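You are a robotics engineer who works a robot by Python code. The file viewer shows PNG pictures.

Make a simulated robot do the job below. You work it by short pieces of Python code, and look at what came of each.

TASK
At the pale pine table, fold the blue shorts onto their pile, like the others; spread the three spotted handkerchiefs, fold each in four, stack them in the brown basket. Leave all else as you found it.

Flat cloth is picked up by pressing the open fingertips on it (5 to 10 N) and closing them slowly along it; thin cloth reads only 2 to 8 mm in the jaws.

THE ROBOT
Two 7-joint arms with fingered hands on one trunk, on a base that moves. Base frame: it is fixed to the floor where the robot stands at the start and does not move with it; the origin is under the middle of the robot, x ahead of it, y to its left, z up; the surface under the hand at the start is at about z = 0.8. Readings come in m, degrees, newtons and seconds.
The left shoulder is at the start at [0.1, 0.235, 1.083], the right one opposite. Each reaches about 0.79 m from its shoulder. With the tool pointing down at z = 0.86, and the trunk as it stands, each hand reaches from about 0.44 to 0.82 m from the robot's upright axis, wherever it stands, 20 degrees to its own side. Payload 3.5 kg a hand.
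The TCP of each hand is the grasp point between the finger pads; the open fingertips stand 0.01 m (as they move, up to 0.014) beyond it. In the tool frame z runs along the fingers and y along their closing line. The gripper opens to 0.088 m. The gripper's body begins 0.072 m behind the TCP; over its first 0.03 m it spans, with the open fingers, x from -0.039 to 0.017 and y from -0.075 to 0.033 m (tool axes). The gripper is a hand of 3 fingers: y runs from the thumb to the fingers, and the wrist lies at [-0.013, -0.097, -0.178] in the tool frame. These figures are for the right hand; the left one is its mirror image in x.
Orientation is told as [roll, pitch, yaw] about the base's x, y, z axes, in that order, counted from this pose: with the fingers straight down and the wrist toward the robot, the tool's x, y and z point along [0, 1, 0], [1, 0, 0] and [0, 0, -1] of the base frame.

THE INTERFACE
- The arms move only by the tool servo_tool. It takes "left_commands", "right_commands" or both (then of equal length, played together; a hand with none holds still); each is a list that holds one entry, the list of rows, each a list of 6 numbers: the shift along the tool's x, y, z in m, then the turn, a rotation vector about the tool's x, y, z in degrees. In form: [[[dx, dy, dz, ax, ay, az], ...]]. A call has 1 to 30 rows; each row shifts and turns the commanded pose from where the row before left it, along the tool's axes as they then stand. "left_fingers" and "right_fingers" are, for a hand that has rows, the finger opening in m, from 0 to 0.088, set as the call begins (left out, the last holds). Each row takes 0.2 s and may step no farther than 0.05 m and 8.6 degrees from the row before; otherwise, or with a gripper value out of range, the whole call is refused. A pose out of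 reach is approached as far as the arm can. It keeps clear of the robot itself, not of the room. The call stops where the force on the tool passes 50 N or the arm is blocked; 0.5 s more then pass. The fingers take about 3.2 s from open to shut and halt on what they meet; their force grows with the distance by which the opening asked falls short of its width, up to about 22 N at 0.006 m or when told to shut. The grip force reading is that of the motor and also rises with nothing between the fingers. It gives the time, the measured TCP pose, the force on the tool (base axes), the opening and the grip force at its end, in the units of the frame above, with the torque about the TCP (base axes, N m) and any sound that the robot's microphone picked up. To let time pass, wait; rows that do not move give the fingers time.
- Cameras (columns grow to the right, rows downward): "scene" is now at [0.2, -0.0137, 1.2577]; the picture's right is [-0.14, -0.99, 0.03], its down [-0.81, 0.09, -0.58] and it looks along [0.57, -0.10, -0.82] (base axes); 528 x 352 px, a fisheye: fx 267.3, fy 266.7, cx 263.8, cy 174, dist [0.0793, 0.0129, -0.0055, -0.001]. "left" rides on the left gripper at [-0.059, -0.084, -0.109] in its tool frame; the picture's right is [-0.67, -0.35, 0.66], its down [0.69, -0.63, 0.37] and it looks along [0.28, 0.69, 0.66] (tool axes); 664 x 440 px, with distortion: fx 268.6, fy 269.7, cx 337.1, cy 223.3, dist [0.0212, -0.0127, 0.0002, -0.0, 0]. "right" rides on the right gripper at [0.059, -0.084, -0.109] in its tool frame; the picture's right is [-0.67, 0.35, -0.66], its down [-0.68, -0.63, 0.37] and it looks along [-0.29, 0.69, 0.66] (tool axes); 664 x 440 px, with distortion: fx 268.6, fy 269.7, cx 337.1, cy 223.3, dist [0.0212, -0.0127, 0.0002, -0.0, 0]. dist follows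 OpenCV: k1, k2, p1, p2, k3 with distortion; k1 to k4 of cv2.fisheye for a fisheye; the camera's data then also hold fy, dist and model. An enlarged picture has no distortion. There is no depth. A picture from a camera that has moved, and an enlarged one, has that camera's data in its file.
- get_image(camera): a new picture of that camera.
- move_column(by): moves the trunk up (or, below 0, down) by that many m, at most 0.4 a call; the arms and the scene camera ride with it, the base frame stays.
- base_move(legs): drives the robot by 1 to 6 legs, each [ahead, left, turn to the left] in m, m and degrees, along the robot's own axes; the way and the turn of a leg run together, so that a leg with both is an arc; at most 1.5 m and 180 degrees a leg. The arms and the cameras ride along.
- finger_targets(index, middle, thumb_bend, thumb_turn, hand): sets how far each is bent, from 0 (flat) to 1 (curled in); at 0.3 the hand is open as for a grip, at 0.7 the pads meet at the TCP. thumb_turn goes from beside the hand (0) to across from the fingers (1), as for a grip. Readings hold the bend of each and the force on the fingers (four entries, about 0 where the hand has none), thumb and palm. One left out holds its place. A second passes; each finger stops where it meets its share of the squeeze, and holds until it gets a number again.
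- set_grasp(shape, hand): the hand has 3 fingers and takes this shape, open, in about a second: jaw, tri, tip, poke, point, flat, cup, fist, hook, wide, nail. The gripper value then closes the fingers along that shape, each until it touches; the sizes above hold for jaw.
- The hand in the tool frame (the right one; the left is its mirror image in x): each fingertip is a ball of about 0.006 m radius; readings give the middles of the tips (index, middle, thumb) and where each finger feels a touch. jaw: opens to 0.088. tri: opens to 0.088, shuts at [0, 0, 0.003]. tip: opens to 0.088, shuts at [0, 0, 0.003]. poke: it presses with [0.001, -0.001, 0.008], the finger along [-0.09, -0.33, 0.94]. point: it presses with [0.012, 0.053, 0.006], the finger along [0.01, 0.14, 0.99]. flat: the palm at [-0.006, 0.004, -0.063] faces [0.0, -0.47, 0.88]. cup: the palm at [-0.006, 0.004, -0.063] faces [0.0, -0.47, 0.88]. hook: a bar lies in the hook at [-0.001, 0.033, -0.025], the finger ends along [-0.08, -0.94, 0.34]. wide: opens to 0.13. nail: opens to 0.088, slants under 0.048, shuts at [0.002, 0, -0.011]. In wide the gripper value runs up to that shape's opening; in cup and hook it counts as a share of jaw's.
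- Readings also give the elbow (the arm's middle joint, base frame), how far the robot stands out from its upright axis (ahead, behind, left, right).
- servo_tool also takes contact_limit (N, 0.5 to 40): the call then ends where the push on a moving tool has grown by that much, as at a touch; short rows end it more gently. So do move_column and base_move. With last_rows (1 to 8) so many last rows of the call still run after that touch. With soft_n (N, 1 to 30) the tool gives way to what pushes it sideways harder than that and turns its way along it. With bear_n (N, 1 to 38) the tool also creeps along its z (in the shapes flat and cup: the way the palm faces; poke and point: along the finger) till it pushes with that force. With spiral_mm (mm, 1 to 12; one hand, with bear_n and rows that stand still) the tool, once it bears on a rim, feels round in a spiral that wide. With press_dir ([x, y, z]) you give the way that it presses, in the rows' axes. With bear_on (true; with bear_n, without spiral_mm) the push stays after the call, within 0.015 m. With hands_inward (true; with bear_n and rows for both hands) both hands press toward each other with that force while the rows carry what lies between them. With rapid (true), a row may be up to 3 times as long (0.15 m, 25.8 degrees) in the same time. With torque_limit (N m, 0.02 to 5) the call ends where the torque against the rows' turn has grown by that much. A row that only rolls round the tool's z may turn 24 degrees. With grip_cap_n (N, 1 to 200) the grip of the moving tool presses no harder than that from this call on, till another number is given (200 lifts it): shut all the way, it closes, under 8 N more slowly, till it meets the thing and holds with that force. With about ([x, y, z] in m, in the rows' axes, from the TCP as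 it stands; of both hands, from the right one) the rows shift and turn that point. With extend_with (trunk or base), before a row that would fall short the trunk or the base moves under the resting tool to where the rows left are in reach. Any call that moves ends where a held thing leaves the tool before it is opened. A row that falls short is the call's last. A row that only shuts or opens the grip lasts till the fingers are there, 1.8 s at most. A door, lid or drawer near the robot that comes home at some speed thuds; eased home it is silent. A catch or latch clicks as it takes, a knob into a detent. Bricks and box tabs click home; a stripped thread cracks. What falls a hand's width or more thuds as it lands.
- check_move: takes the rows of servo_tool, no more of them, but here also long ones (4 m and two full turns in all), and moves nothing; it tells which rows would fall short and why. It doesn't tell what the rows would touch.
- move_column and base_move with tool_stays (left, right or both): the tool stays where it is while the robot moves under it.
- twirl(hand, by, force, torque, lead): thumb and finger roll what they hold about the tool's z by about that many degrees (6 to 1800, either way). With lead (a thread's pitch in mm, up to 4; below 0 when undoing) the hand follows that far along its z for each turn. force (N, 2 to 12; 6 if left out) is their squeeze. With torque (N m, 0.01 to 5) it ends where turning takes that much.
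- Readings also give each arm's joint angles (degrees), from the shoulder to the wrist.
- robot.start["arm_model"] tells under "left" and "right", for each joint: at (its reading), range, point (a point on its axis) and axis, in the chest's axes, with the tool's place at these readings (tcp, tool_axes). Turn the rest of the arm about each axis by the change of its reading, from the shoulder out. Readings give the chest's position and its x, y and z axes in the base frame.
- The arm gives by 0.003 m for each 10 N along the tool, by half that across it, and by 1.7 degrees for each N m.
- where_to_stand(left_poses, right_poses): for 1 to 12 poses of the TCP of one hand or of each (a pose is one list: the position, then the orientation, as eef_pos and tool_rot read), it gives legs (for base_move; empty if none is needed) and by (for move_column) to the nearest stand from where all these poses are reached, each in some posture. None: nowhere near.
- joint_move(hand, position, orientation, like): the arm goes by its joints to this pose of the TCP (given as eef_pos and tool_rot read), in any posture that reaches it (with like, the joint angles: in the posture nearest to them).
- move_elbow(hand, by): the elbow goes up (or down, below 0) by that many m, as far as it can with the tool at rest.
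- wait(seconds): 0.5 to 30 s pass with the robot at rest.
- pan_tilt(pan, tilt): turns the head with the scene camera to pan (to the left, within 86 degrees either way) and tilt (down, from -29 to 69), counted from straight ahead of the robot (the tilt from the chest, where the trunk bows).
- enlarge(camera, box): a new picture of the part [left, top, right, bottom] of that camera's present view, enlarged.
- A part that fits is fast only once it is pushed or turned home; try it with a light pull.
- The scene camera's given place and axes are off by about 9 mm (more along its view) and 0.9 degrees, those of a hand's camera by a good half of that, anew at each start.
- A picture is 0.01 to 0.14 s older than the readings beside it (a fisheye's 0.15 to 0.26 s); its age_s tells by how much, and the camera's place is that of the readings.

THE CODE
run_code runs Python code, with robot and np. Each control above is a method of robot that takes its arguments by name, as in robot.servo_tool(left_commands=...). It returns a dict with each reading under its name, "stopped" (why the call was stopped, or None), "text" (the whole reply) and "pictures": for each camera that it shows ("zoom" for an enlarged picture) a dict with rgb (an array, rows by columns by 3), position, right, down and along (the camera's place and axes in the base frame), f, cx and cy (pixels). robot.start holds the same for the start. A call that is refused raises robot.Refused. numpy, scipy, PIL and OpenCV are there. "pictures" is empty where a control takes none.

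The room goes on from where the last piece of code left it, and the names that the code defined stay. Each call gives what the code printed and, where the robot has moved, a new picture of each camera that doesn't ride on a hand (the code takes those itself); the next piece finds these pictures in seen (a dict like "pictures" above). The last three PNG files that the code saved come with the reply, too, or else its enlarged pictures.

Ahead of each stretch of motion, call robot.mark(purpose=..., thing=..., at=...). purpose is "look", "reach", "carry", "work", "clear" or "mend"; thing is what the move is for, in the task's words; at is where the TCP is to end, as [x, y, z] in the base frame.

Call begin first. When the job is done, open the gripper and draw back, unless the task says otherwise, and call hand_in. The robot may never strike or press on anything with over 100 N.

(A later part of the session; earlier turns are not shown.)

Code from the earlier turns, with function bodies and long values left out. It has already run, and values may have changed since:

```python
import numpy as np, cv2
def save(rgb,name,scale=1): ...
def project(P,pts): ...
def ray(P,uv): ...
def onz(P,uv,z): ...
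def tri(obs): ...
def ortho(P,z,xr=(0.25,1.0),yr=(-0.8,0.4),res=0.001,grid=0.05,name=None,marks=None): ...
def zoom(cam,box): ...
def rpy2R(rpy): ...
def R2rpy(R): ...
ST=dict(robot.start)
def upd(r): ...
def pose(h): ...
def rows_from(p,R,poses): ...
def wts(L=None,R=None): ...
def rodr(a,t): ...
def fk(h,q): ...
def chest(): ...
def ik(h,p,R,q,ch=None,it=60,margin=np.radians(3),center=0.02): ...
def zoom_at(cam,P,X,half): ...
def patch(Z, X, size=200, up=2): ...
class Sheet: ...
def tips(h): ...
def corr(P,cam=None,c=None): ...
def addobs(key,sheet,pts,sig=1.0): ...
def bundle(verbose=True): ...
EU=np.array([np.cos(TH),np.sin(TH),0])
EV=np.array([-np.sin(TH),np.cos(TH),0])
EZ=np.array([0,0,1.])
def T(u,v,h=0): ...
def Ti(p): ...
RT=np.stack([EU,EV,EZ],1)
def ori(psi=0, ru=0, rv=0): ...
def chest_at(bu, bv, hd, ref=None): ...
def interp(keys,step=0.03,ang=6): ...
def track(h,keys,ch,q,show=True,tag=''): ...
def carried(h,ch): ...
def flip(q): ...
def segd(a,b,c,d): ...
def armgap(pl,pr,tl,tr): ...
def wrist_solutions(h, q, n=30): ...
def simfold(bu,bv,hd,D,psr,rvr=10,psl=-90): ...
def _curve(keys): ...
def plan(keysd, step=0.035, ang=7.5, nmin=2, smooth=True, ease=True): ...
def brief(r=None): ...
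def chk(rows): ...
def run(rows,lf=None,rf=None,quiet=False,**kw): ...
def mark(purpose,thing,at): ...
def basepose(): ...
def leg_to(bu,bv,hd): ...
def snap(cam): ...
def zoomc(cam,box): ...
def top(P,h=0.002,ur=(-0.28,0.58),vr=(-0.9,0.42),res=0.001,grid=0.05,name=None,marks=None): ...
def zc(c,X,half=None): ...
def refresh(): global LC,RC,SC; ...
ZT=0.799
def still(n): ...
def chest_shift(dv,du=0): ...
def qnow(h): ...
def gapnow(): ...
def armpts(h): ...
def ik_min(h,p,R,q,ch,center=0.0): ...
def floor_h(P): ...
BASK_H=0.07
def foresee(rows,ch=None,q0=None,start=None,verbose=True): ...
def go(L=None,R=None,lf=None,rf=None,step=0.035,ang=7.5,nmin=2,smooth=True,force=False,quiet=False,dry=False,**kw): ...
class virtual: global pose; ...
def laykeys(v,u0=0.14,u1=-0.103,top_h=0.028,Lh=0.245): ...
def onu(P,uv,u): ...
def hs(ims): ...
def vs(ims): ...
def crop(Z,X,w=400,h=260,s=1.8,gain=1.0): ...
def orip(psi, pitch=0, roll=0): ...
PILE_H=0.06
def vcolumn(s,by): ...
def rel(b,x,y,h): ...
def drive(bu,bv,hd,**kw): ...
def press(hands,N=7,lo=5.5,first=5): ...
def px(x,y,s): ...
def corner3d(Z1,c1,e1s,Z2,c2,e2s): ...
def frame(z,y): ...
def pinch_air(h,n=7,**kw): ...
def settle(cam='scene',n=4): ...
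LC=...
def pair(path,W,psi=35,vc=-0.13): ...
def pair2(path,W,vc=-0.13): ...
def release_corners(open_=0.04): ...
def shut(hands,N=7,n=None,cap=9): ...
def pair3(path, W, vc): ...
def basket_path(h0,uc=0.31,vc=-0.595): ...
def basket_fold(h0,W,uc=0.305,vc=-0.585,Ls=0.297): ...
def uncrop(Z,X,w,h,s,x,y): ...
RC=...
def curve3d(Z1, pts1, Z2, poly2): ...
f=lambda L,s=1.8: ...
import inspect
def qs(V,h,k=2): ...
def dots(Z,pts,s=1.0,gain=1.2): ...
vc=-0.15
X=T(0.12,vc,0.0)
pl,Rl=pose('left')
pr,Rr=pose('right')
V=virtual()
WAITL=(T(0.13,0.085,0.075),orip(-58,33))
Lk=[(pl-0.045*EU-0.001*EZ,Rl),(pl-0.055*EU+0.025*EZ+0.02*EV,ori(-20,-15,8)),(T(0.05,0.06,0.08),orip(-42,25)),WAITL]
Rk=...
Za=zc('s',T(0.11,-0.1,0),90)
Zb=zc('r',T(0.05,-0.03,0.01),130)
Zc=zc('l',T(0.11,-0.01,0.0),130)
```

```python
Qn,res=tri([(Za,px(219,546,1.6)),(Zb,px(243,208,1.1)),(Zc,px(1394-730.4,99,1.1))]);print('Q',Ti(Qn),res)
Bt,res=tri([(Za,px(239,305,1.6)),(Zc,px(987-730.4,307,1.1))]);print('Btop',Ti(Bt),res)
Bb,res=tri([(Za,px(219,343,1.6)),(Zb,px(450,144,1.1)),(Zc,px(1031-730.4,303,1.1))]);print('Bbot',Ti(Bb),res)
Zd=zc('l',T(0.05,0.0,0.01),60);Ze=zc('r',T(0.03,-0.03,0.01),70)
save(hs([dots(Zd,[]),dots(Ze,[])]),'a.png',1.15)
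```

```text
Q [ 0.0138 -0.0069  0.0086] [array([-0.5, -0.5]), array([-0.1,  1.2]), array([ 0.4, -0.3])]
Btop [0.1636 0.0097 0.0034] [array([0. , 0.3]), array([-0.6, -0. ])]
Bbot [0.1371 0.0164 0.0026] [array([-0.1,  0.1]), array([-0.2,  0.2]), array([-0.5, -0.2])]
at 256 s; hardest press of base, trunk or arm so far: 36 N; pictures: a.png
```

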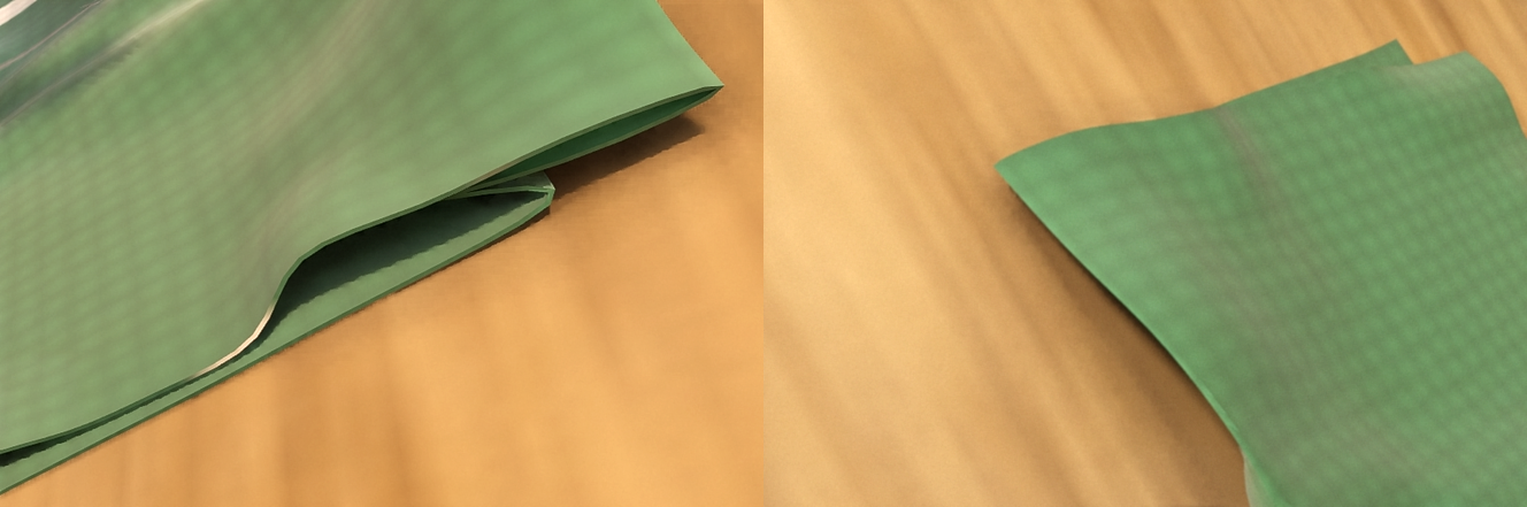

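```python
s=1.15;off=664
Zf=zc('s',T(0.03,-0.03,0.01),30)
save(dots(Zf,[]),'a.png',1.5)
cR=[px(x-off*s,y,s) for x,y in [(995,163),(1040,210),(1085,258),(1130,303),(1175,355),(1215,408),(1241,442)]]
cL=[px(x,y,s) for x,y in [(722,87),(700,62),(680,35),(657,0)]]
print(Zd['rgb'].shape,Ze['rgb'].shape)
V=virtual()
for hd in (10,0,-10):
    V=virtual();print(hd,V.go(R=[(T(-0.01,-0.04,0.04),orip(hd+3,26)),(T(0.0,-0.028,0.017),orip(hd,30))]))
```

```text
(441, 664, 3) (441, 664, 3)
foresee {'left': {'arm': 0.172, 'cam': 0.121, 'err': np.float64(0.0), 'q': [90, 76, -99, 88, 12, 32, 59], 'elb': [-0.19, 0.34, 0.31]}, 'right': {'arm': 0.123, 'cam': 0.069, 'err': np.float64(0.0), 'q': [111, 12, -111, 107, 57, -107, 166], 'elb': [-0.09, -0.28, 0.3]}} gap 0.146
10 True
foresee {'left': {'arm': 0.172, 'cam': 0.121, 'err': np.float64(0.0), 'q': [90, 76, -99, 88, 12, 32, 59], 'elb': [-0.19, 0.34, 0.31]}, 'right': {'arm': 0.123, 'cam': 0.069, 'err': np.float64(0.0), 'q': [104, 10, -103, 101, 66, -123, 169], 'elb': [-0.09, -0.28, 0.26]}} gap 0.143
0 True
foresee {'left': {'arm': 0.172, 'cam': 0.121, 'err': np.float64(0.0), 'q': [90, 76, -99, 88, 12, 32, 59], 'elb': [-0.19, 0.34, 0.31]}, 'right': {'arm': 0.123, 'cam': 0.069, 'err': np.float64(0.0), 'q': [87, 6, -88, 95, 67, -145, 169], 'elb': [-0.11, -0.29, 0.18]}} gap 0.132
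-10 True
at 256 s; hardest press of base, trunk or arm so far: 36 N; pictures: a.png
```

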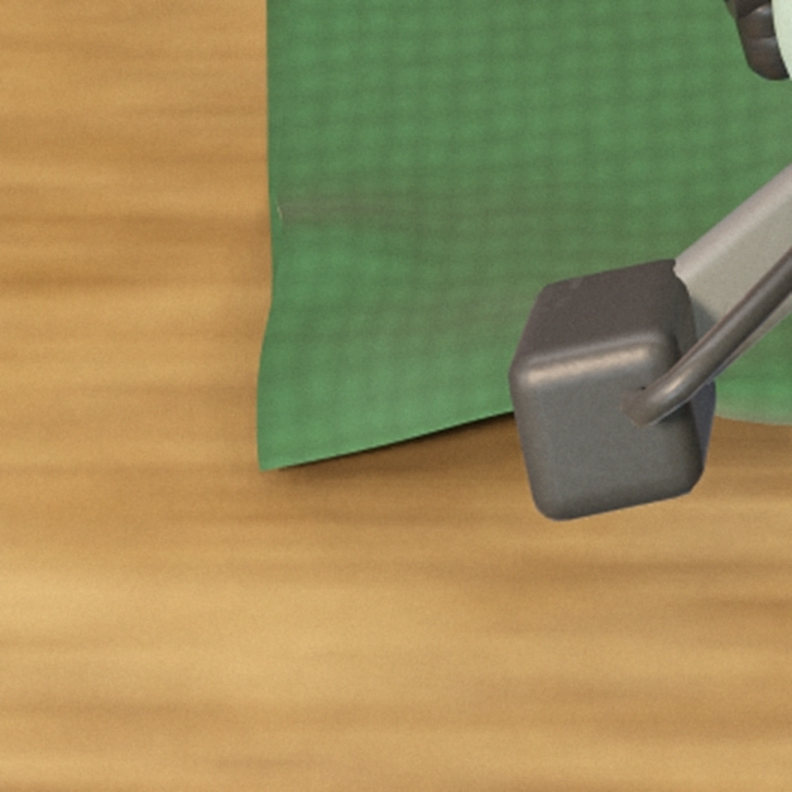

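```python
cS=[px(x,y,1.5) for x,y in [(262,470),(320,459),(380,446),(440,430),(512,411)]]
for o in curve3d(Zd,cL,Zf,cS): print(o)
for o in curve3d(Ze,cR,Zf,cS): print(o)
```

```text
(array([ 0.0135, -0.0088,  0.0071]), 0.5)
(array([ 0.0139, -0.0142,  0.0082]), 0.5)
(array([ 0.0141, -0.0189,  0.0101]), 0.8)
(array([ 0.0141, -0.0259,  0.0121]), 0.6)
(array([-0.035 , -0.0545,  0.1026]), 6.9)
(array([-0.033 , -0.0589,  0.1015]), 6.3)
(array([-0.0311, -0.0637,  0.1004]), 5.5)
(array([-0.0129, -0.0593,  0.0714]), 6.9)
(array([ 0.0418, -0.0438, -0.0188]), 6.2)
(array([ 0.4296,  0.0634, -0.6641]), 4.1)
(array([ 0.4364,  0.0243, -0.6665]), 66.7)
at 256 s; hardest press of base, trunk or arm so far: 36 N; pictures: none, as the robot has not moved
```

```python
hd=14;Rq=orip(hd,30);f=RT@np.array([np.cos(np.radians(hd)),np.sin(np.radians(hd)),0])
G=T(0.031,-0.027,0.0178)
mark('reach','green handkerchief',G)
go(R=[(G-0.04*f+0.03*EZ-0.012*EV,orip(16,24)),(G-0.034*f+0.004*EZ,Rq),(G-0.02*f,Rq),(G,Rq)],rf=0.022,step=0.016)
print(Ti(tips('right')))
refresh()
Zd=zc('l',T(0.04,-0.01,0.01),60);Ze=zc('r',G,70)
save(hs([dots(Zd,[]),dots(Ze,[])]),'a.png',1.15)
```

```text
l uvh [0.1295 0.0863 0.0744] rpy [ -0.  -32.5 -57.6] F [0.1, 1.1, 1.5] open 0.034 grip 0.1 ff [0.0, 0.0, 0.1, 0.0, 0.0, 0.0] q [ 90  76 -98  89  12  31  58]
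r uvh [ 0.0307 -0.027   0.0191] rpy [  0.1 -30.   14.2] F [-3.2, 1.2, 4.4] open 0.0218 grip 0.0 ff [0.1, 0.0, 0.0, 0.0, 4.2, 0.0] q [ 102   19 -103  104   43 -100  149]
t 259.4 base [0.0842, -0.1306, -7.5] chest [0.1291, -0.1372, 1.0776]
   right_touch : [None, None, [0.0042, -0.0195, 0.0101]]
   right joints allow a turn about the tool's z of : [70.0, -170.0]
   hardest press of base, trunk or arm so far : 36 N
   stops so far : 2
[[ 0.0453 -0.0176  0.0253]
 [ 0.0486 -0.032   0.0249]
 [ 0.0184 -0.0304  0.0085]]
at 259 s; hardest press of base, trunk or arm so far: 36 N; pictures: scene, a.png
```

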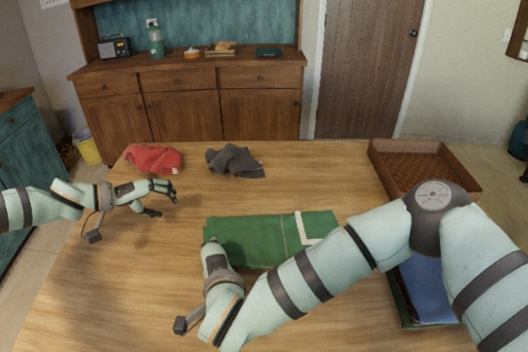

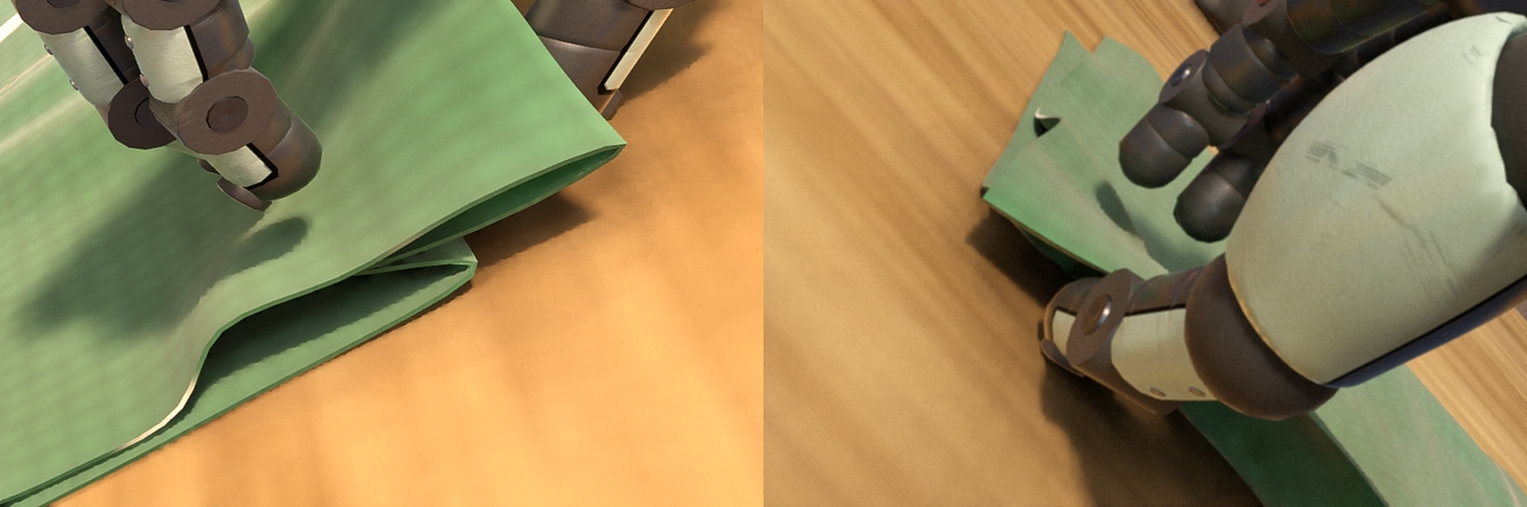

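```python
Qn,res=tri([(Zd,px(625,147,s)),(Ze,px(983-664*s,192,s))]);print('Q',Ti(Qn),res)
cL=[px(x,y,s) for x,y in [(625,147),(600,117),(570,80),(540,42),(510,0)]]
cR=[px(x-off*s,y,s) for x,y in [(983,195),(1020,222),(1060,250),(1110,273),(1170,300)]]
for o in curve3d(Zd,cL,Ze,cR): print(o)
```

```text
Q [ 0.0138 -0.004   0.0128] [array([4., 2.]), array([ 3.1, -0.7])]
(array([ 0.0141, -0.0058,  0.0121]), 0.7)
(array([ 0.0145, -0.0125,  0.0133]), 2.0)
(array([ 0.015 , -0.0197,  0.0157]), 1.0)
(array([ 0.0154, -0.0262,  0.019 ]), 1.3)
(array([ 0.0156, -0.0329,  0.0232]), 7.8)
at 259 s; hardest press of base, trunk or arm so far: 36 N; pictures: none, as the robot has not moved
```

```python
pinch_air('right',6,grip_cap_n=9)
mark('work','green handkerchief',T(0.055,-0.04,0.11))
go(R=[(T(0.012,-0.024,0.034),orip(15,30)),(T(0.012,-0.026,0.06),orip(18,26)),(T(0.055,-0.04,0.11),orip(25,18))],step=0.014)
refresh()
X=T(0.11,0.0,0.03)
Za=zc('s',X,55);Zd=zc('l',X,130)
save(hs([dots(Za,[]),dots(Zd,[])]),'a.png',1.25)
```

```text
right grip 9.1 gap 0.0092 dist [0.0109 0.0119] [[0.0026, 0.0051, 0.0041], [-0.0087, 0.0024, 0.0031], [0.0002, -0.0055, 0.0041]] None
l uvh [0.1299 0.0861 0.0742] rpy [  0.  -32.5 -57.6] F [0.2, 1.1, 2.4] open 0.034 grip 0.1 ff [0.0, 0.0, 0.0, 0.1, 0.0, 0.1] q [ 90  77 -98  90  12  31  59]
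r uvh [ 0.0551 -0.0396  0.1101] rpy [ -0.2 -18.   25. ] F [-1.5, 1.2, -0.9] open 0.0 grip 9.3 ff [0.0, 0.1, 0.0, 0.0, 0.0, 0.0] q [115  34 -96 107  57 -71 118]
t 264.9 base [0.0842, -0.1306, -7.5] chest [0.1307, -0.1376, 1.076]
   right joints allow a turn about the tool's z of : [50.0, -50.0]
   hardest press of base, trunk or arm so far : 36 N
   stops so far : 2
at 265 s; hardest press of base, trunk or arm so far: 36 N; pictures: scene, a.png
```

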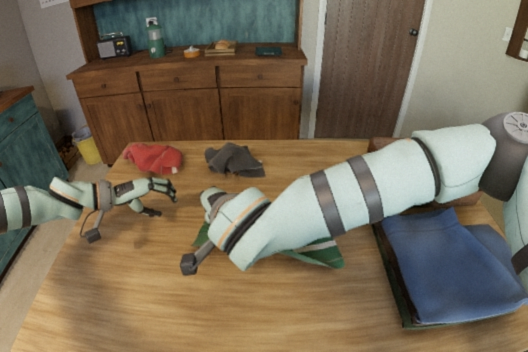

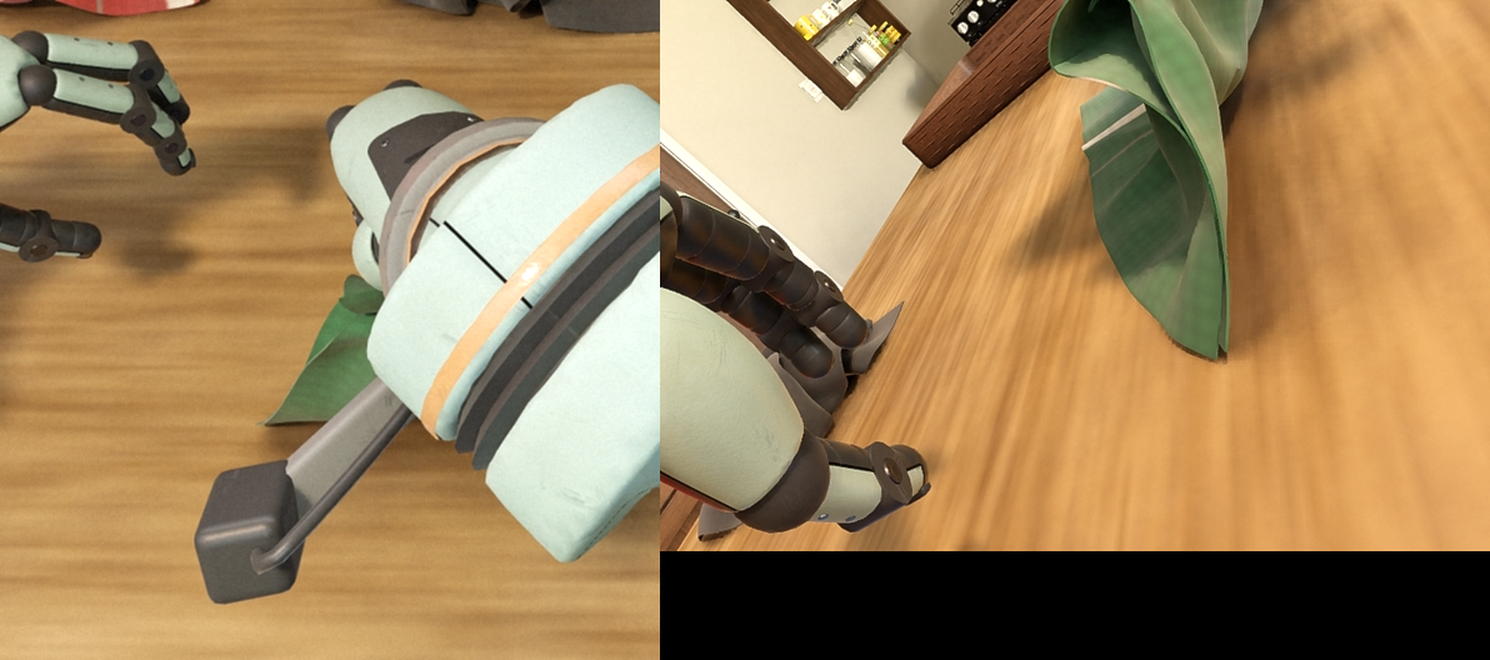

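```python
X=T(0.08,0.02,0.02)
Zd=zc('l',T(0.07,0.0,0.04),110);Ze=zc('r',T(0.07,0.0,0.04),110);Za=zc('s',X,30)
save(hs([dots(Zd,[]),dots(Ze,[])]),'a.png',1.15);save(hs([LC['rgb'],RC['rgb']]),'b.png',1.15);save(dots(Za,[]),'c.png',1.5)
```

```text
at 265 s; hardest press of base, trunk or arm so far: 36 N; pictures: a.png, b.png, c.png
```

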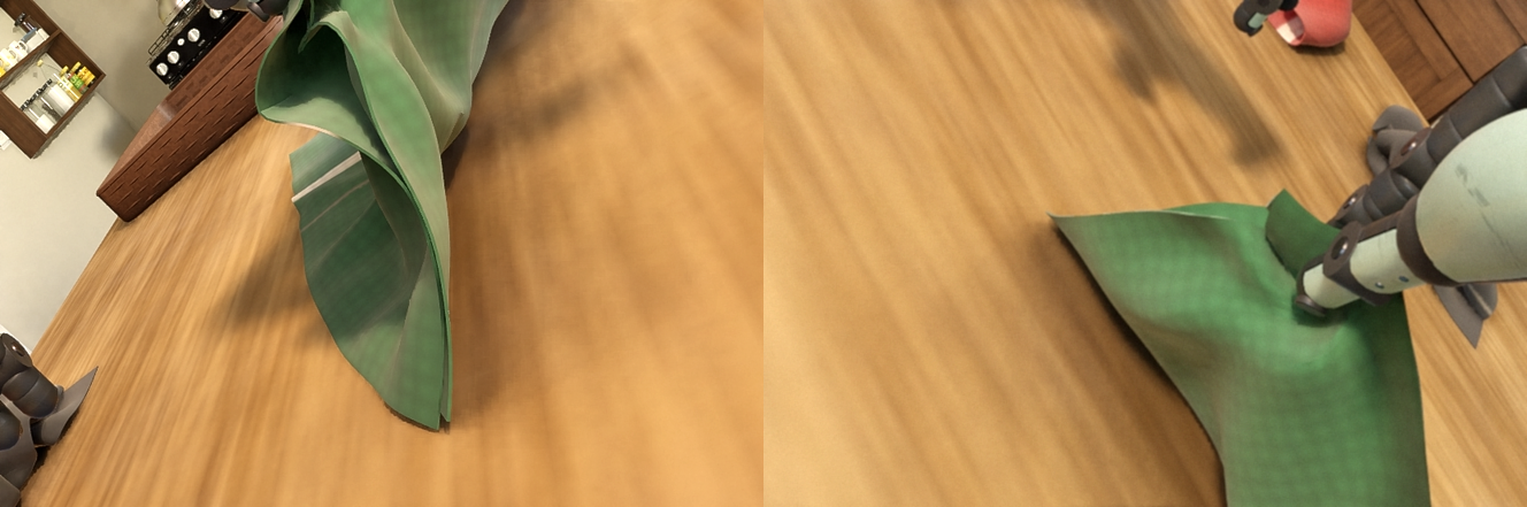

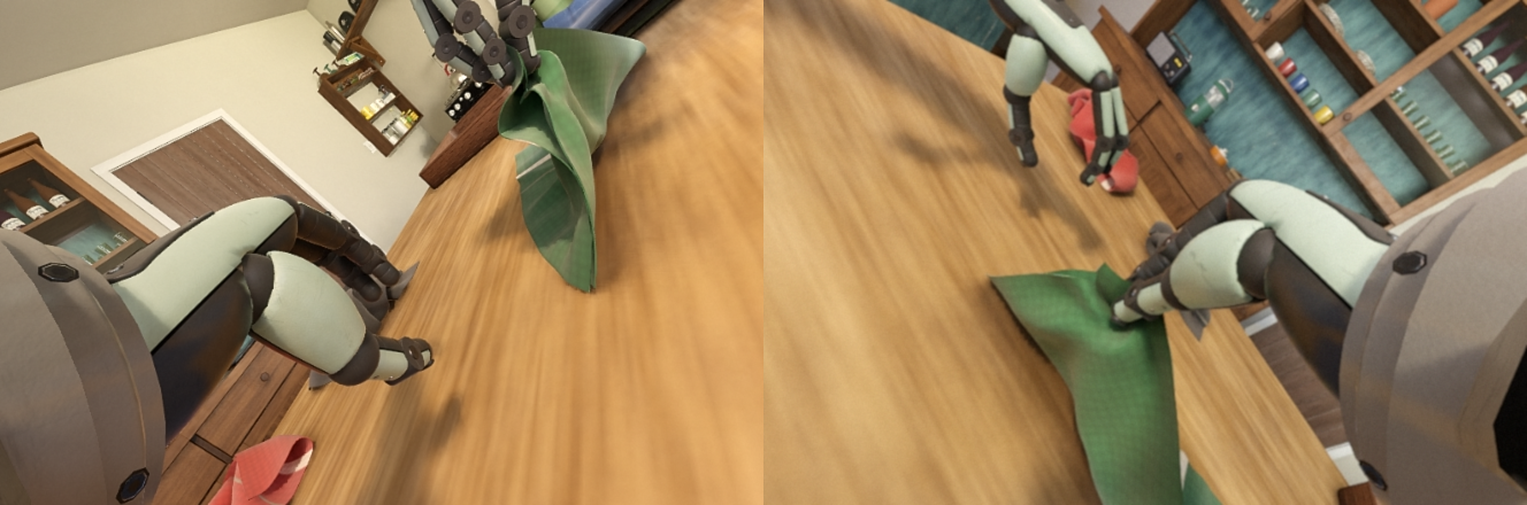

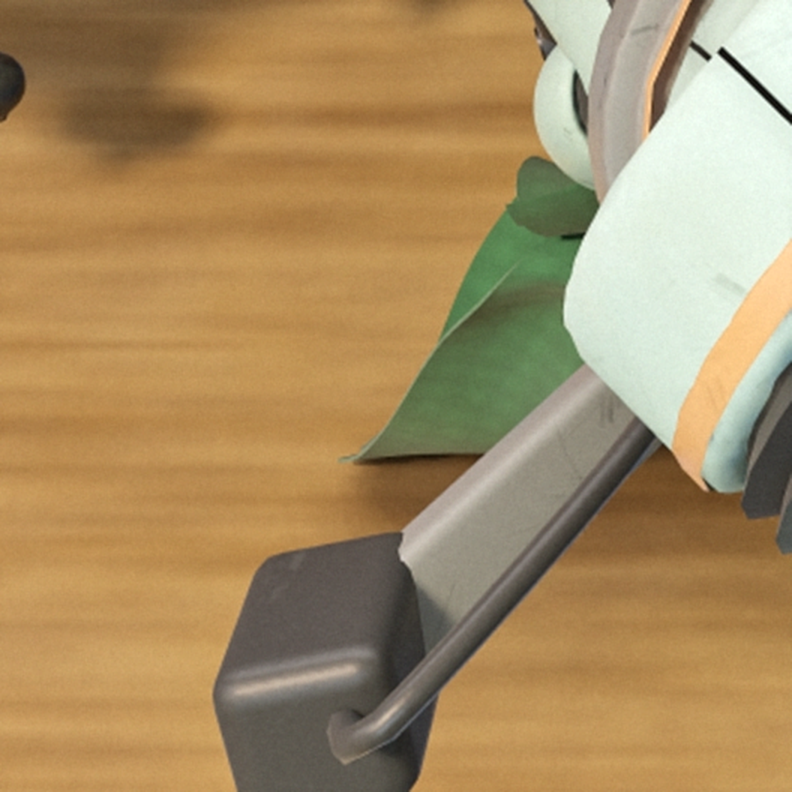

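```python
s=1.15
C,ds,bis,n=corner3d(Zd,px(444,428,s),[px(444,300,s),px(385,402,s)],Ze,px(1053-664*s,217,s),[px(1135-664*s,213,s),px(1095-664*s,283,s)])
for o in curve3d(Ze,[px(x-664*s,y,s) for x,y in [(1075,217),(1100,216),(1130,213),(1160,211)]],Zd,[px(x,y,s) for x,y in [(444,428),(447,370),(446,300),(440,240),(425,200),(410,165)]]): print('short',o)
for o in curve3d(Ze,[px(x-664*s,y,s) for x,y in [(1075,250),(1100,288),(1140,340),(1190,400)]],Zd,[px(x,y,s) for x,y in [(440,431),(415,423),(385,402),(345,355),(315,300),(303,255)]]): print('open',o)
```

```text
edge [-0.4822 -0.3611  0.7982] cond 0.92
edge [ 0.4536 -0.7347 -0.5044] cond 0.94
corner [0.0755 0.0339 0.0056] [array([-2.4, -0.5]), array([-1.5,  0.5])] angle 111 bis [-0.0252 -0.9656  0.2589] n [0.8225 0.1272 0.5544]
short (array([0.0547, 0.0185, 0.0395]), 0.1)
short (array([0.0507, 0.0117, 0.0528]), 0.4)
short (array([0.051 , 0.0065, 0.0627]), 11.6)
short (array([0.0566, 0.003 , 0.0673]), 40.5)
open (array([ 0.0845,  0.0226, -0.0032]), 1.1)
open (array([ 0.0938,  0.0079, -0.0131]), 0.6)
open (array([ 0.1092, -0.016 , -0.0268]), 0.9)
open (array([ 0.1286, -0.0489, -0.0418]), 0.6)
at 265 s; hardest press of base, trunk or arm so far: 36 N; pictures: none, as the robot has not moved
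```

```python
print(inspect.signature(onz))
def ontab(Z,uv,h=0.003):
    d=ray(Z,uv)[0];t=(ZT+h-Z['position'][2])/d[2];return Ti(Z['position']+t*d)
print('right',[np.round(ontab(Ze,px(x-664*s,y,s))[:2],3).tolist() for x,y in [(1053,217),(1075,250),(1100,288),(1140,340),(1190,400),(1222,460),(1225,505)]])
print('left',[np.round(ontab(Zd,px(x,y,s))[:2],3).tolist() for x,y in [(440,431),(415,423),(385,402),(345,355),(315,300),(303,255),(295,200),(290,155)]])
print('scene',[np.round(ontab(Za,px(x,y,1.5))[:2],3).tolist() for x,y in [(345,460),(430,455),(490,452)]])
print(Ti(Zd['position']),Ti(Ze['position']))
Zg=zc('l',C+0.02*EZ,40);Zh=zc('r',C+0.01*EZ,45)
save(hs([dots(Zg,[(C,(255,0,0))]),dots(Zh,[(C,(255,0,0))])]),'a.png',1.15)
Zi=zc('s',T(0.08,-0.2,0.02),70);save(dots(Zi,[]),'b.png',1.5)
```

```text
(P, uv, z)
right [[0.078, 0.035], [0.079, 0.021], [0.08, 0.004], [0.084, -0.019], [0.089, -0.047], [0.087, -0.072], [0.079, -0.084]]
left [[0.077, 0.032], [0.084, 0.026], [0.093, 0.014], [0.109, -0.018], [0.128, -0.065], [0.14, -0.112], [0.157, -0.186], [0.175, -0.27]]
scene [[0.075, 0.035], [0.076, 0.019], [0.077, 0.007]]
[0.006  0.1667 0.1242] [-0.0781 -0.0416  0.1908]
at 265 s; hardest press of base, trunk or arm so far: 36 N; pictures: a.png, b.png
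```

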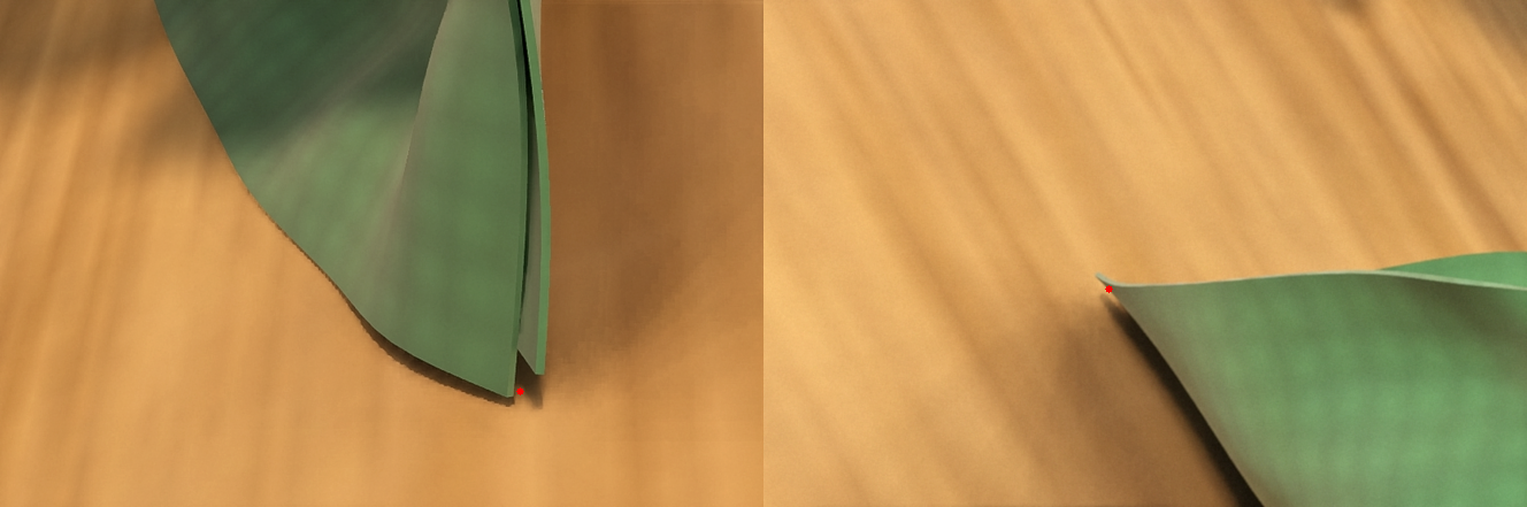

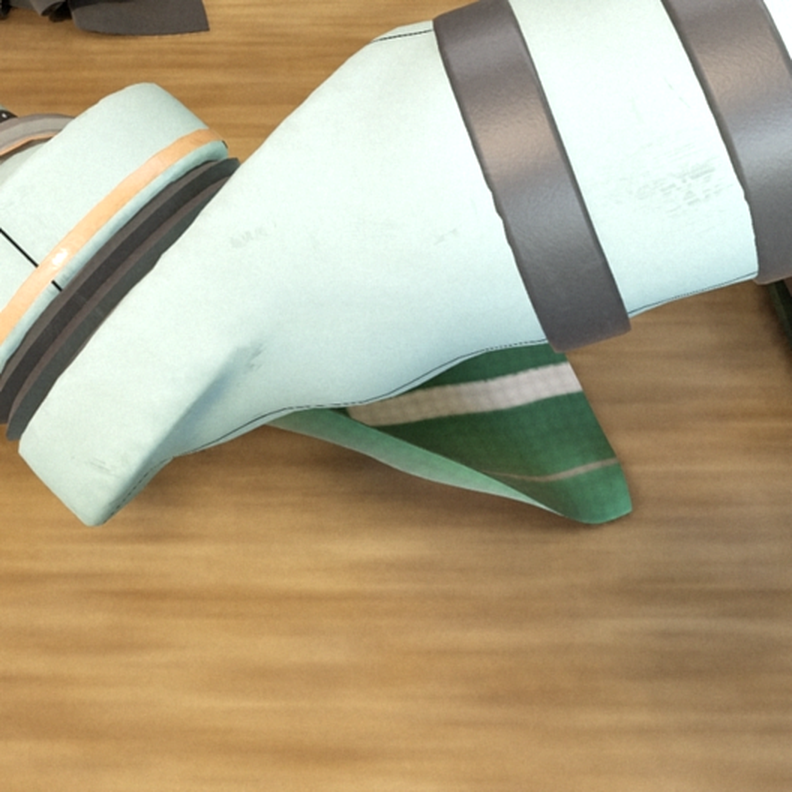

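```python
Gp=T(0.068,0.0115,0.026)
ap=RT@np.array([0.33,-0.92,-0.2]);ap/=np.linalg.norm(ap)
for zz,yy in [((0.15,-0.82,-0.55),(0.98,0.2,0.0)),((0.25,-0.78,-0.57),(0.95,0.3,0.05)),((0.05,-0.85,-0.5),(0.98,0.1,0.0))]:
    Rp=frame(RT@np.array(zz),RT@np.array(yy))
    V=virtual();V.go(L=[(Gp-0.055*ap+0.004*EZ,Rp)]);qs(V,'left');V.go(L=[(Gp,Rp)])
```

```text
foresee {'left': {'arm': 0.129, 'cam': 0.121, 'err': np.float64(0.0), 'q': [33, 72, -35, 116, 53, -25, 98], 'elb': [-0.29, 0.38, 0.17]}, 'right': {'arm': 0.249, 'cam': 0.188, 'err': np.float64(0.0), 'q': [114, 33, -96, 106, 57, -70, 117], 'elb': [-0.09, -0.38, 0.36]}} gap 0.087
l [[90, 76, -99, 89, 13, 31, 59], [87, 78, -97, 93, 20, 26, 63], [82, 80, -93, 98, 31, 18, 67], [74, 81, -84, 104, 44, 10, 69], [58, 80, -65, 108, 56, -1, 70], [41, 76, -45, 113, 55, -15, 84], [34, 72, -36, 116, 53, -24, 96]]
foresee {'left': {'arm': 0.114, 'cam': 0.136, 'err': np.float64(0.0), 'q': [37, 60, -37, 113, 48, -34, 101], 'elb': [-0.26, 0.34, 0.13]}, 'right': {'arm': 0.249, 'cam': 0.188, 'err': np.float64(0.0), 'q': [114, 33, -96, 106, 57, -70, 117], 'elb': [-0.09, -0.38, 0.36]}} gap 0.063
foresee {'left': {'arm': 0.123, 'cam': 0.121, 'err': np.float64(0.0), 'q': [24, 61, -23, 120, 47, -39, 101], 'elb': [-0.31, 0.36, 0.12]}, 'right': {'arm': 0.249, 'cam': 0.188, 'err': np.float64(0.0), 'q': [114, 33, -96, 106, 57, -70, 117], 'elb': [-0.09, -0.38, 0.36]}} gap 0.087
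l [[89, 76, -98, 89, 13, 31, 59], [85, 78, -95, 94, 22, 24, 62], [77, 80, -87, 100, 35, 15, 63], [61, 80, -68, 106, 50, 3, 62], [40, 74, -42, 111, 52, -14, 72], [30, 67, -29, 116, 49, -28, 88], [25, 62, -24, 119, 47, -37, 100]]
foresee {'left': {'arm': 0.087, 'cam': 0.134, 'err': np.float64(0.0), 'q': [30, 50, -27, 116, 41, -46, 104], 'elb': [-0.28, 0.32, 0.08]}, 'right': {'arm': 0.249, 'cam': 0.188, 'err': np.float64(0.0), 'q': [114, 33, -96, 106, 57, -70, 117], 'elb': [-0.09, -0.38, 0.36]}} gap 0.056
foresee {'left': {'arm': 0.122, 'cam': 0.122, 'err': np.float64(0.0), 'q': [52, 81, -62, 111, 69, -3, 80], 'elb': [-0.26, 0.38, 0.24]}, 'right': {'arm': 0.249, 'cam': 0.188, 'err': np.float64(0.0), 'q': [114, 33, -96, 106, 57, -70, 117], 'elb': [-0.09, -0.38, 0.36]}} gap 0.087
l [[90, 76, -99, 89, 13, 31, 59], [88, 77, -98, 92, 19, 27, 65], [85, 79, -97, 97, 29, 22, 71], [81, 81, -94, 101, 39, 17, 75], [74, 82, -88, 106, 51, 11, 78], [61, 82, -73, 110, 66, 3, 77], [52, 81, -62, 111, 69, -3, 80]]
foresee {'left': {'arm': 0.107, 'cam': 0.134, 'err': np.float64(0.0), 'q': [45, 66, -49, 108, 60, -17, 88], 'elb': [-0.24, 0.36, 0.17]}, 'right': {'arm': 0.249, 'cam': 0.188, 'err': np.float64(0.0), 'q': [114, 33, -96, 106, 57, -70, 117], 'elb': [-0.09, -0.38, 0.36]}} gap 0.063
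at 265 s; hardest press of base, trunk or arm so far: 36 N; pictures: none, as the robot has not moved
```

```python
Rp=frame(RT@np.array((0.06,-0.8,-0.6)),RT@np.array((0.99,0.11,0.03)))
mark('reach','green handkerchief',Gp)
go(L=[(Gp-0.05*ap+0.003*EZ,Rp)],lf=0.038)
print(ST['left_elbow'] if 'left_elbow' in ST else [k for k in ST if 'elbow' in k])
refresh()
Zg=zc('l',Gp,80);Zh=zc('r',Gp,70)
tp=tips('left')+(Gp-pose('left')[0]);print(Ti(tp))
pts=[(C,(255,0,0)),(Gp,(255,255,0))]+[(t,(0,0,255)) for t in tp]
save(hs([dots(Zg,pts),dots(Zh,pts)]),'a.png',1.15)
```

```text
l uvh [0.0522 0.0574 0.0389] rpy [-53.3  -0.1   4.1] F [0.2, 2.3, 2.3] open 0.0368 grip 0.0 ff [0.1, 0.0, 0.0, 0.1, 0.0, 0.0] q [ 50  80 -56 114  56 -14  94]
r uvh [ 0.0551 -0.0397  0.1099] rpy [ -0.2 -18.   25. ] F [-1.6, 1.2, -0.9] open 0.0 grip 8.8 ff [0.0, 0.1, 0.1, 0.0, 0.0, 0.0] q [115  34 -96 107  57 -71 118]
t 267.9 base [0.0842, -0.1306, -7.5] chest [0.1303, -0.1376, 1.0761]
   left joints allow a turn about the tool's z of : [360.0, -130.0]
   hardest press of base, trunk or arm so far : 36 N
   stops so far : 2
[0.372, 0.344, 1.03]
[[0.0939 0.0074 0.0276]
 [0.0919 0.0158 0.0167]
 [0.0426 0.0076 0.0244]]
at 268 s; hardest press of base, trunk or arm so far: 36 N; pictures: scene, a.png
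```

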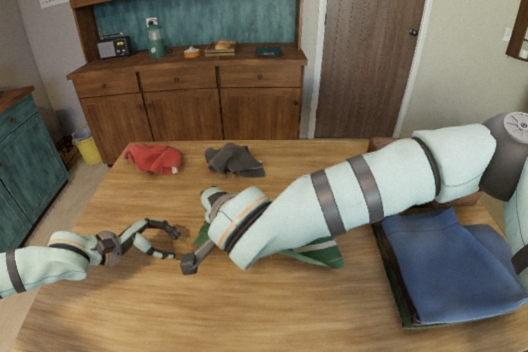

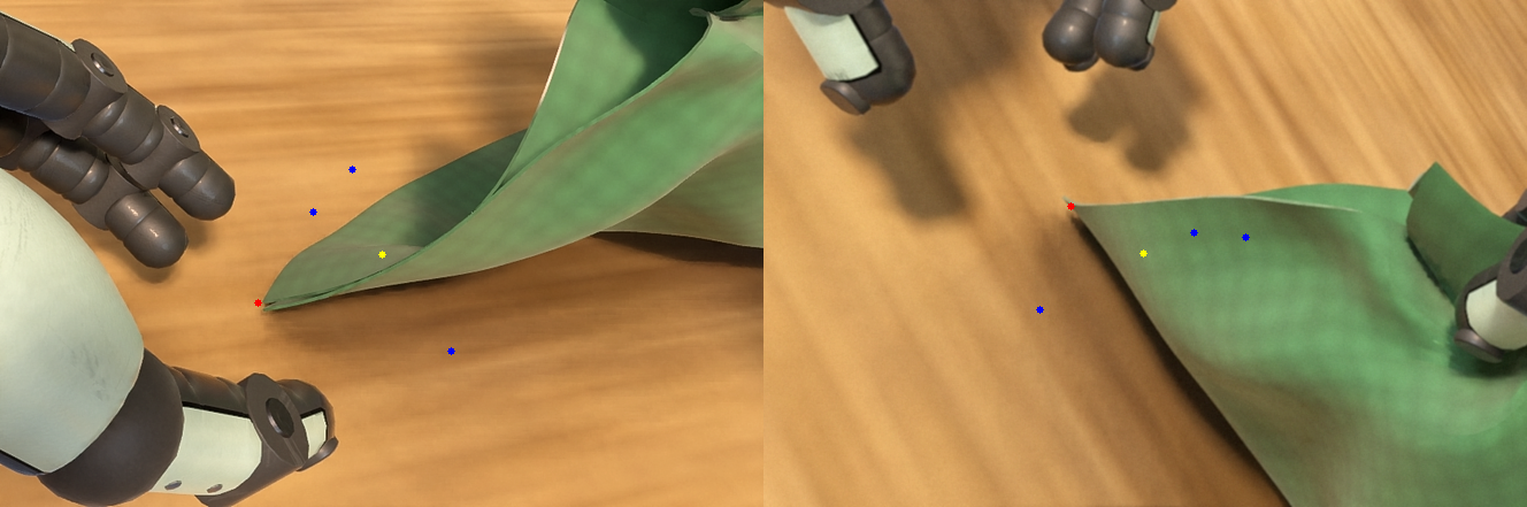

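```python
Gp=T(0.069,0.008,0.025)
go(L=[(Gp,Rp)],quiet=True,step=0.02)
pinch_air('left',8,grip_cap_n=9)
refresh()
Zg=zc('l',Gp,80);Zh=zc('r',Gp,70)
save(hs([dots(Zg,[]),dots(Zh,[])]),'a.png',1.15)
```

```text
left grip 8.8 gap 0.0091 dist [0.0114 0.0137] [[-0.0079, -0.0001, 0.0026], [0.0092, 0.0011, 0.0051], [-0.0003, -0.0086, 0.0033]] None
at 273 s; hardest press of base, trunk or arm so far: 36 N; pictures: scene, a.png
```

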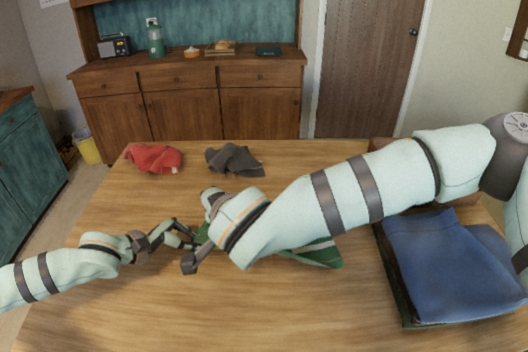

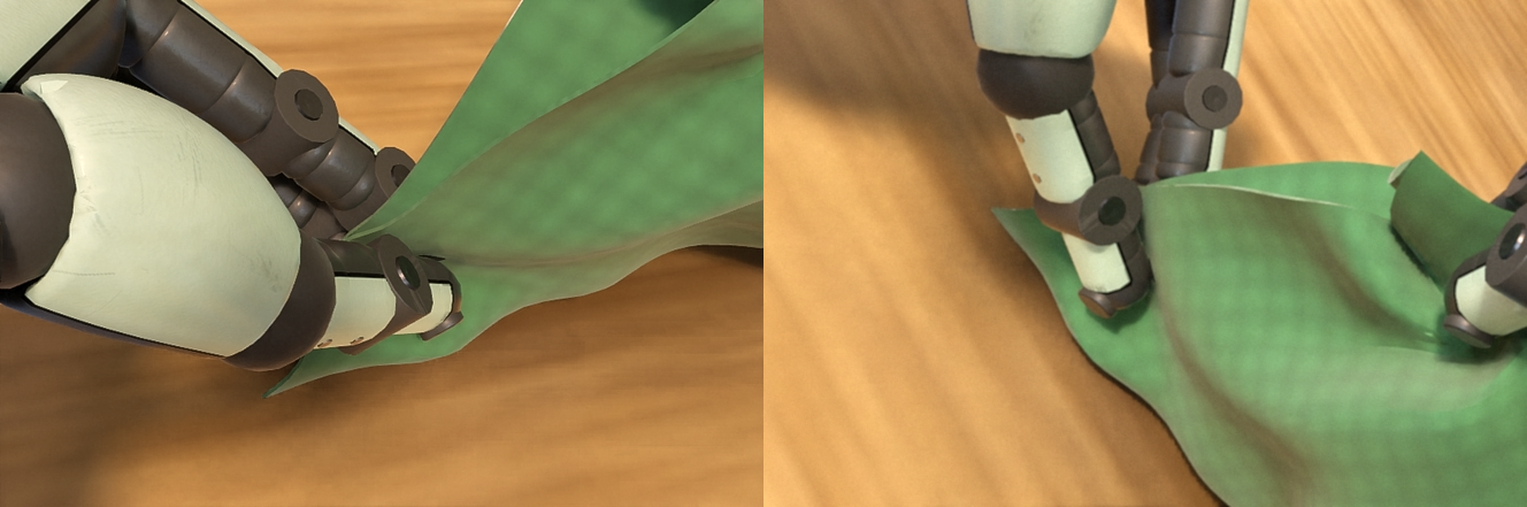

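```python
def pair4(path,W,vc):
    # rows: u, h, yaw, lean inward, lean ahead
    return [(T(u,vc+W/2,h),ori(-ps,-ru,rv)) for u,h,ps,ru,rv in path],[(T(u,vc-W/2,h),ori(ps,ru,rv)) for u,h,ps,ru,rv in path]
print(np.linalg.norm(pose('left')[0]-pose('right')[0]))
(bu,bv),bh=basepose();BB=(-0.457,-0.51,0);W=0.112;uc,vcb=0.31,-0.592;ue=uc-0.078;h0=0.005
for ru,rv,ps in [(35,25,20),(30,30,20),(40,20,15)]:
    print('=====',ru,rv,ps)
    V=virtual()
    L1,R1=pair4([(ue-0.012+bu-BB[0],0.385,ps,ru,rv)],W,vcb+bv-BB[1])
    V.go(L=[(T(0.095,-0.01,0.16),ori(-5,-48,8))]+L1,R=[(T(0.085,-0.105,0.215),ori(22,22,17))]+R1);qs(V,'left',3);qs(V,'right',3)
    V.base(*BB)
    L2,R2=pair4([(ue-0.006,h0+0.305,ps,ru,rv),(ue+0.07,h0+0.23,ps,ru,rv+3),(ue+0.15,h0+0.152,ps,ru-3,rv+8)],W,vcb)
    V.go(L=L2,R=R2);qs(V,'left',3);qs(V,'right',3)
    L3,R3=pair4([(ue+0.11,h0+0.125,ps,ru-3,rv),(ue+0.06,h0+0.085,ps,28,15),(ue+0.03,h0+0.045,ps,24,8),(ue+0.02,h0+0.022,ps,22,5)],W,vcb)
    V.go(L=L3,R=R3);qs(V,'left',3);qs(V,'right',3)
print(PILE_H,BASK_H)
```

```text
0.09750210254143245
===== 35 25 20
foresee {'left': {'arm': 0.128, 'cam': 0.144, 'err': np.float64(0.0), 'q': [107, 47, -57, 83, 70, -52, 78], 'elb': [-0.1, 0.2, 0.35]}, 'right': {'arm': 0.253, 'cam': 0.193, 'err': np.float64(0.0), 'q': [122, 73, -90, 89, 102, -24, 48], 'elb': [-0.19, -0.55, 0.42]}} gap 0.060
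l [[51, 68, -53, 111, 51, -24, 98], [61, 72, -53, 115, 58, -30, 98], [74, 72, -53, 114, 66, -37, 94], [87, 66, -54, 108, 70, -46, 91], [100, 55, -56, 95, 71, -52, 84], [107, 47, -57, 83, 70, -52, 78]]
r [[114, 34, -96, 107, 56, -70, 117], [115, 47, -92, 112, 55, -61, 114], [117, 59, -89, 112, 57, -49, 107], [120, 68, -89, 107, 65, -37, 93], [123, 72, -92, 97, 83, -26, 70], [122, 73, -90, 89, 102, -24, 48]]
foresee {'left': {'arm': 0.144, 'cam': 0.125, 'err': np.float64(0.007), 'q': [103, 10, -124, 11, 58, 13, 90], 'elb': [-0.06, -0.35, 0.25]}, 'right': {'arm': 0.143, 'cam': 0.125, 'err': np.float64(0.0), 'q': [101, 35, -113, 33, 54, 23, 74], 'elb': [-0.05, -0.8, 0.28]}} gap 0.076
l [[106, 47, -58, 84, 69, -52, 79], [97, 45, -58, 87, 56, -47, 83], [94, 36, -62, 67, 49, -29, 72], [102, 21, -90, 32, 63, 0, 59]]
r [[121, 73, -91, 90, 100, -23, 49], [112, 73, -91, 94, 72, -15, 68], [106, 61, -95, 75, 65, -1, 65], [103, 43, -106, 47, 58, 16, 67]]
foresee {'left': {'arm': 0.097, 'cam': 0.059, 'err': np.float64(0.003), 'q': [103, 29, -106, 59, 84, -16, 63], 'elb': [-0.05, -0.26, 0.28]}, 'right': {'arm': 0.097, 'cam': 0.059, 'err': np.float64(0.0), 'q': [112, 44, -134, 69, 56, 13, 87], 'elb': [-0.07, -0.83, 0.34]}} gap 0.076
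l [[103, 10, -127, 11, 55, 14, 96], [100, 30, -94, 53, 61, -11, 73], [103, 30, -105, 60, 81, -16, 65]]
r [[102, 38, -112, 37, 55, 21, 73], [106, 48, -117, 62, 58, 12, 76], [112, 45, -133, 69, 56, 12, 86]]
===== 30 30 20
foresee {'left': {'arm': 0.128, 'cam': 0.144, 'err': np.float64(0.0), 'q': [107, 46, -58, 86, 64, -56, 81], 'elb': [-0.1, 0.19, 0.35]}, 'right': {'arm': 0.253, 'cam': 0.193, 'err': np.float64(0.0), 'q': [125, 74, -93, 92, 83, -24, 63], 'elb': [-0.19, -0.55, 0.43]}} gap 0.060
l [[51, 68, -53, 111, 51, -24, 98], [61, 72, -53, 115, 58, -30, 98], [74, 72, -53, 114, 65, -38, 95], [87, 66, -54, 109, 66, -49, 93], [100, 54, -56, 96, 66, -56, 87], [107, 46, -58, 86, 64, -56, 81]]
r [[114, 34, -96, 107, 56, -70, 117], [115, 47, -92, 112, 55, -61, 114], [117, 59, -89, 113, 57, -50, 107], [120, 67, -89, 109, 62, -41, 95], [123, 72, -91, 100, 71, -30, 78], [125, 74, -93, 92, 83, -24, 63]]
foresee {'left': {'arm': 0.139, 'cam': 0.114, 'err': np.float64(0.002), 'q': [100, 10, -90, 11, 34, 6, 78], 'elb': [-0.06, -0.36, 0.25]}, 'right': {'arm': 0.139, 'cam': 0.114, 'err': np.float64(0.0), 'q': [92, 39, -80, 41, 29, 7, 73], 'elb': [-0.06, -0.82, 0.26]}} gap 0.076
l [[106, 46, -58, 86, 63, -56, 81], [98, 44, -59, 89, 50, -52, 86], [94, 36, -62, 70, 38, -34, 79], [94, 21, -66, 37, 28, -11, 71]]
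r [[124, 74, -93, 93, 80, -23, 65], [109, 73, -85, 97, 54, -22, 82], [98, 61, -81, 79, 41, -12, 81], [92, 45, -78, 52, 31, 1, 75]]
foresee {'left': {'arm': 0.097, 'cam': 0.059, 'err': np.float64(0.0), 'q': [101, 30, -102, 59, 83, -18, 62], 'elb': [-0.05, -0.26, 0.28]}, 'right': {'arm': 0.097, 'cam': 0.059, 'err': np.float64(0.0), 'q': [109, 46, -129, 69, 42, 10, 99], 'elb': [-0.07, -0.84, 0.33]}} gap 0.076
l [[98, 15, -79, 22, 31, -1, 73], [98, 30, -88, 54, 54, -16, 75], [101, 30, -102, 60, 80, -18, 64]]
r [[92, 41, -81, 44, 29, 5, 74], [101, 51, -106, 64, 40, 5, 88], [109, 47, -127, 69, 42, 9, 98]]
===== 40 20 15
foresee {'left': {'arm': 0.128, 'cam': 0.144, 'err': np.float64(0.0), 'q': [107, 46, -57, 81, 76, -53, 82], 'elb': [-0.1, 0.2, 0.35]}, 'right': {'arm': 0.253, 'cam': 0.193, 'err': np.float64(0.0), 'q': [119, 73, -85, 86, 110, -29, 50], 'elb': [-0.18, -0.55, 0.41]}} gap 0.060
l [[51, 68, -53, 111, 51, -24, 98], [61, 72, -53, 115, 58, -30, 98], [74, 73, -54, 113, 67, -37, 94], [87, 66, -54, 107, 73, -46, 92], [100, 55, -56, 93, 75, -52, 88], [107, 46, -57, 81, 76, -53, 82]]
r [[114, 34, -96, 107, 56, -70, 117], [115, 47, -92, 112, 55, -61, 114], [117, 59, -89, 112, 58, -49, 107], [120, 68, -89, 106, 69, -36, 93], [122, 72, -91, 95, 92, -27, 68], [119, 73, -85, 86, 110, -29, 50]]
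foresee {'left': {'arm': 0.149, 'cam': 0.14, 'err': np.float64(0.01), 'q': [97, 10, -45, 11, 117, -16, -24], 'elb': [-0.06, -0.35, 0.25]}, 'right': {'arm': 0.149, 'cam': 0.14, 'err': np.float64(0.0), 'q': [87, 30, -41, 26, 126, -28, -27], 'elb': [-0.06, -0.79, 0.23]}} gap 0.076
l [[106, 47, -57, 82, 75, -53, 83], [98, 45, -58, 86, 62, -47, 87], [95, 36, -62, 65, 59, -30, 73], [96, 18, -63, 27, 101, -13, 11]]
r [[118, 73, -86, 87, 109, -28, 50], [113, 73, -92, 91, 92, -15, 59], [98, 60, -79, 72, 107, -13, 30], [85, 39, -53, 43, 119, -22, -9]]
foresee {'left': {'arm': 0.101, 'cam': 0.063, 'err': np.float64(0.042), 'q': [94, 4, -42, 7, 88, -44, 10], 'elb': [-0.07, -0.37, 0.23]}, 'right': {'arm': 0.1, 'cam': 0.063, 'err': np.float64(0.0), 'q': [91, 52, -91, 71, 94, -21, 40], 'elb': [-0.08, -0.89, 0.27]}} gap 0.076
l [[97, 10, -48, 11, 119, -17, -22], [97, 7, -51, 7, 110, -32, -6], [95, 4, -46, 7, 93, -43, 9]]
r [[85, 32, -45, 31, 124, -27, -21], [88, 51, -77, 63, 103, -16, 23], [91, 53, -90, 71, 94, -21, 41]]
0.06 0.07
at 273 s; hardest press of base, trunk or arm so far: 36 N; pictures: none, as the robot has not moved
```

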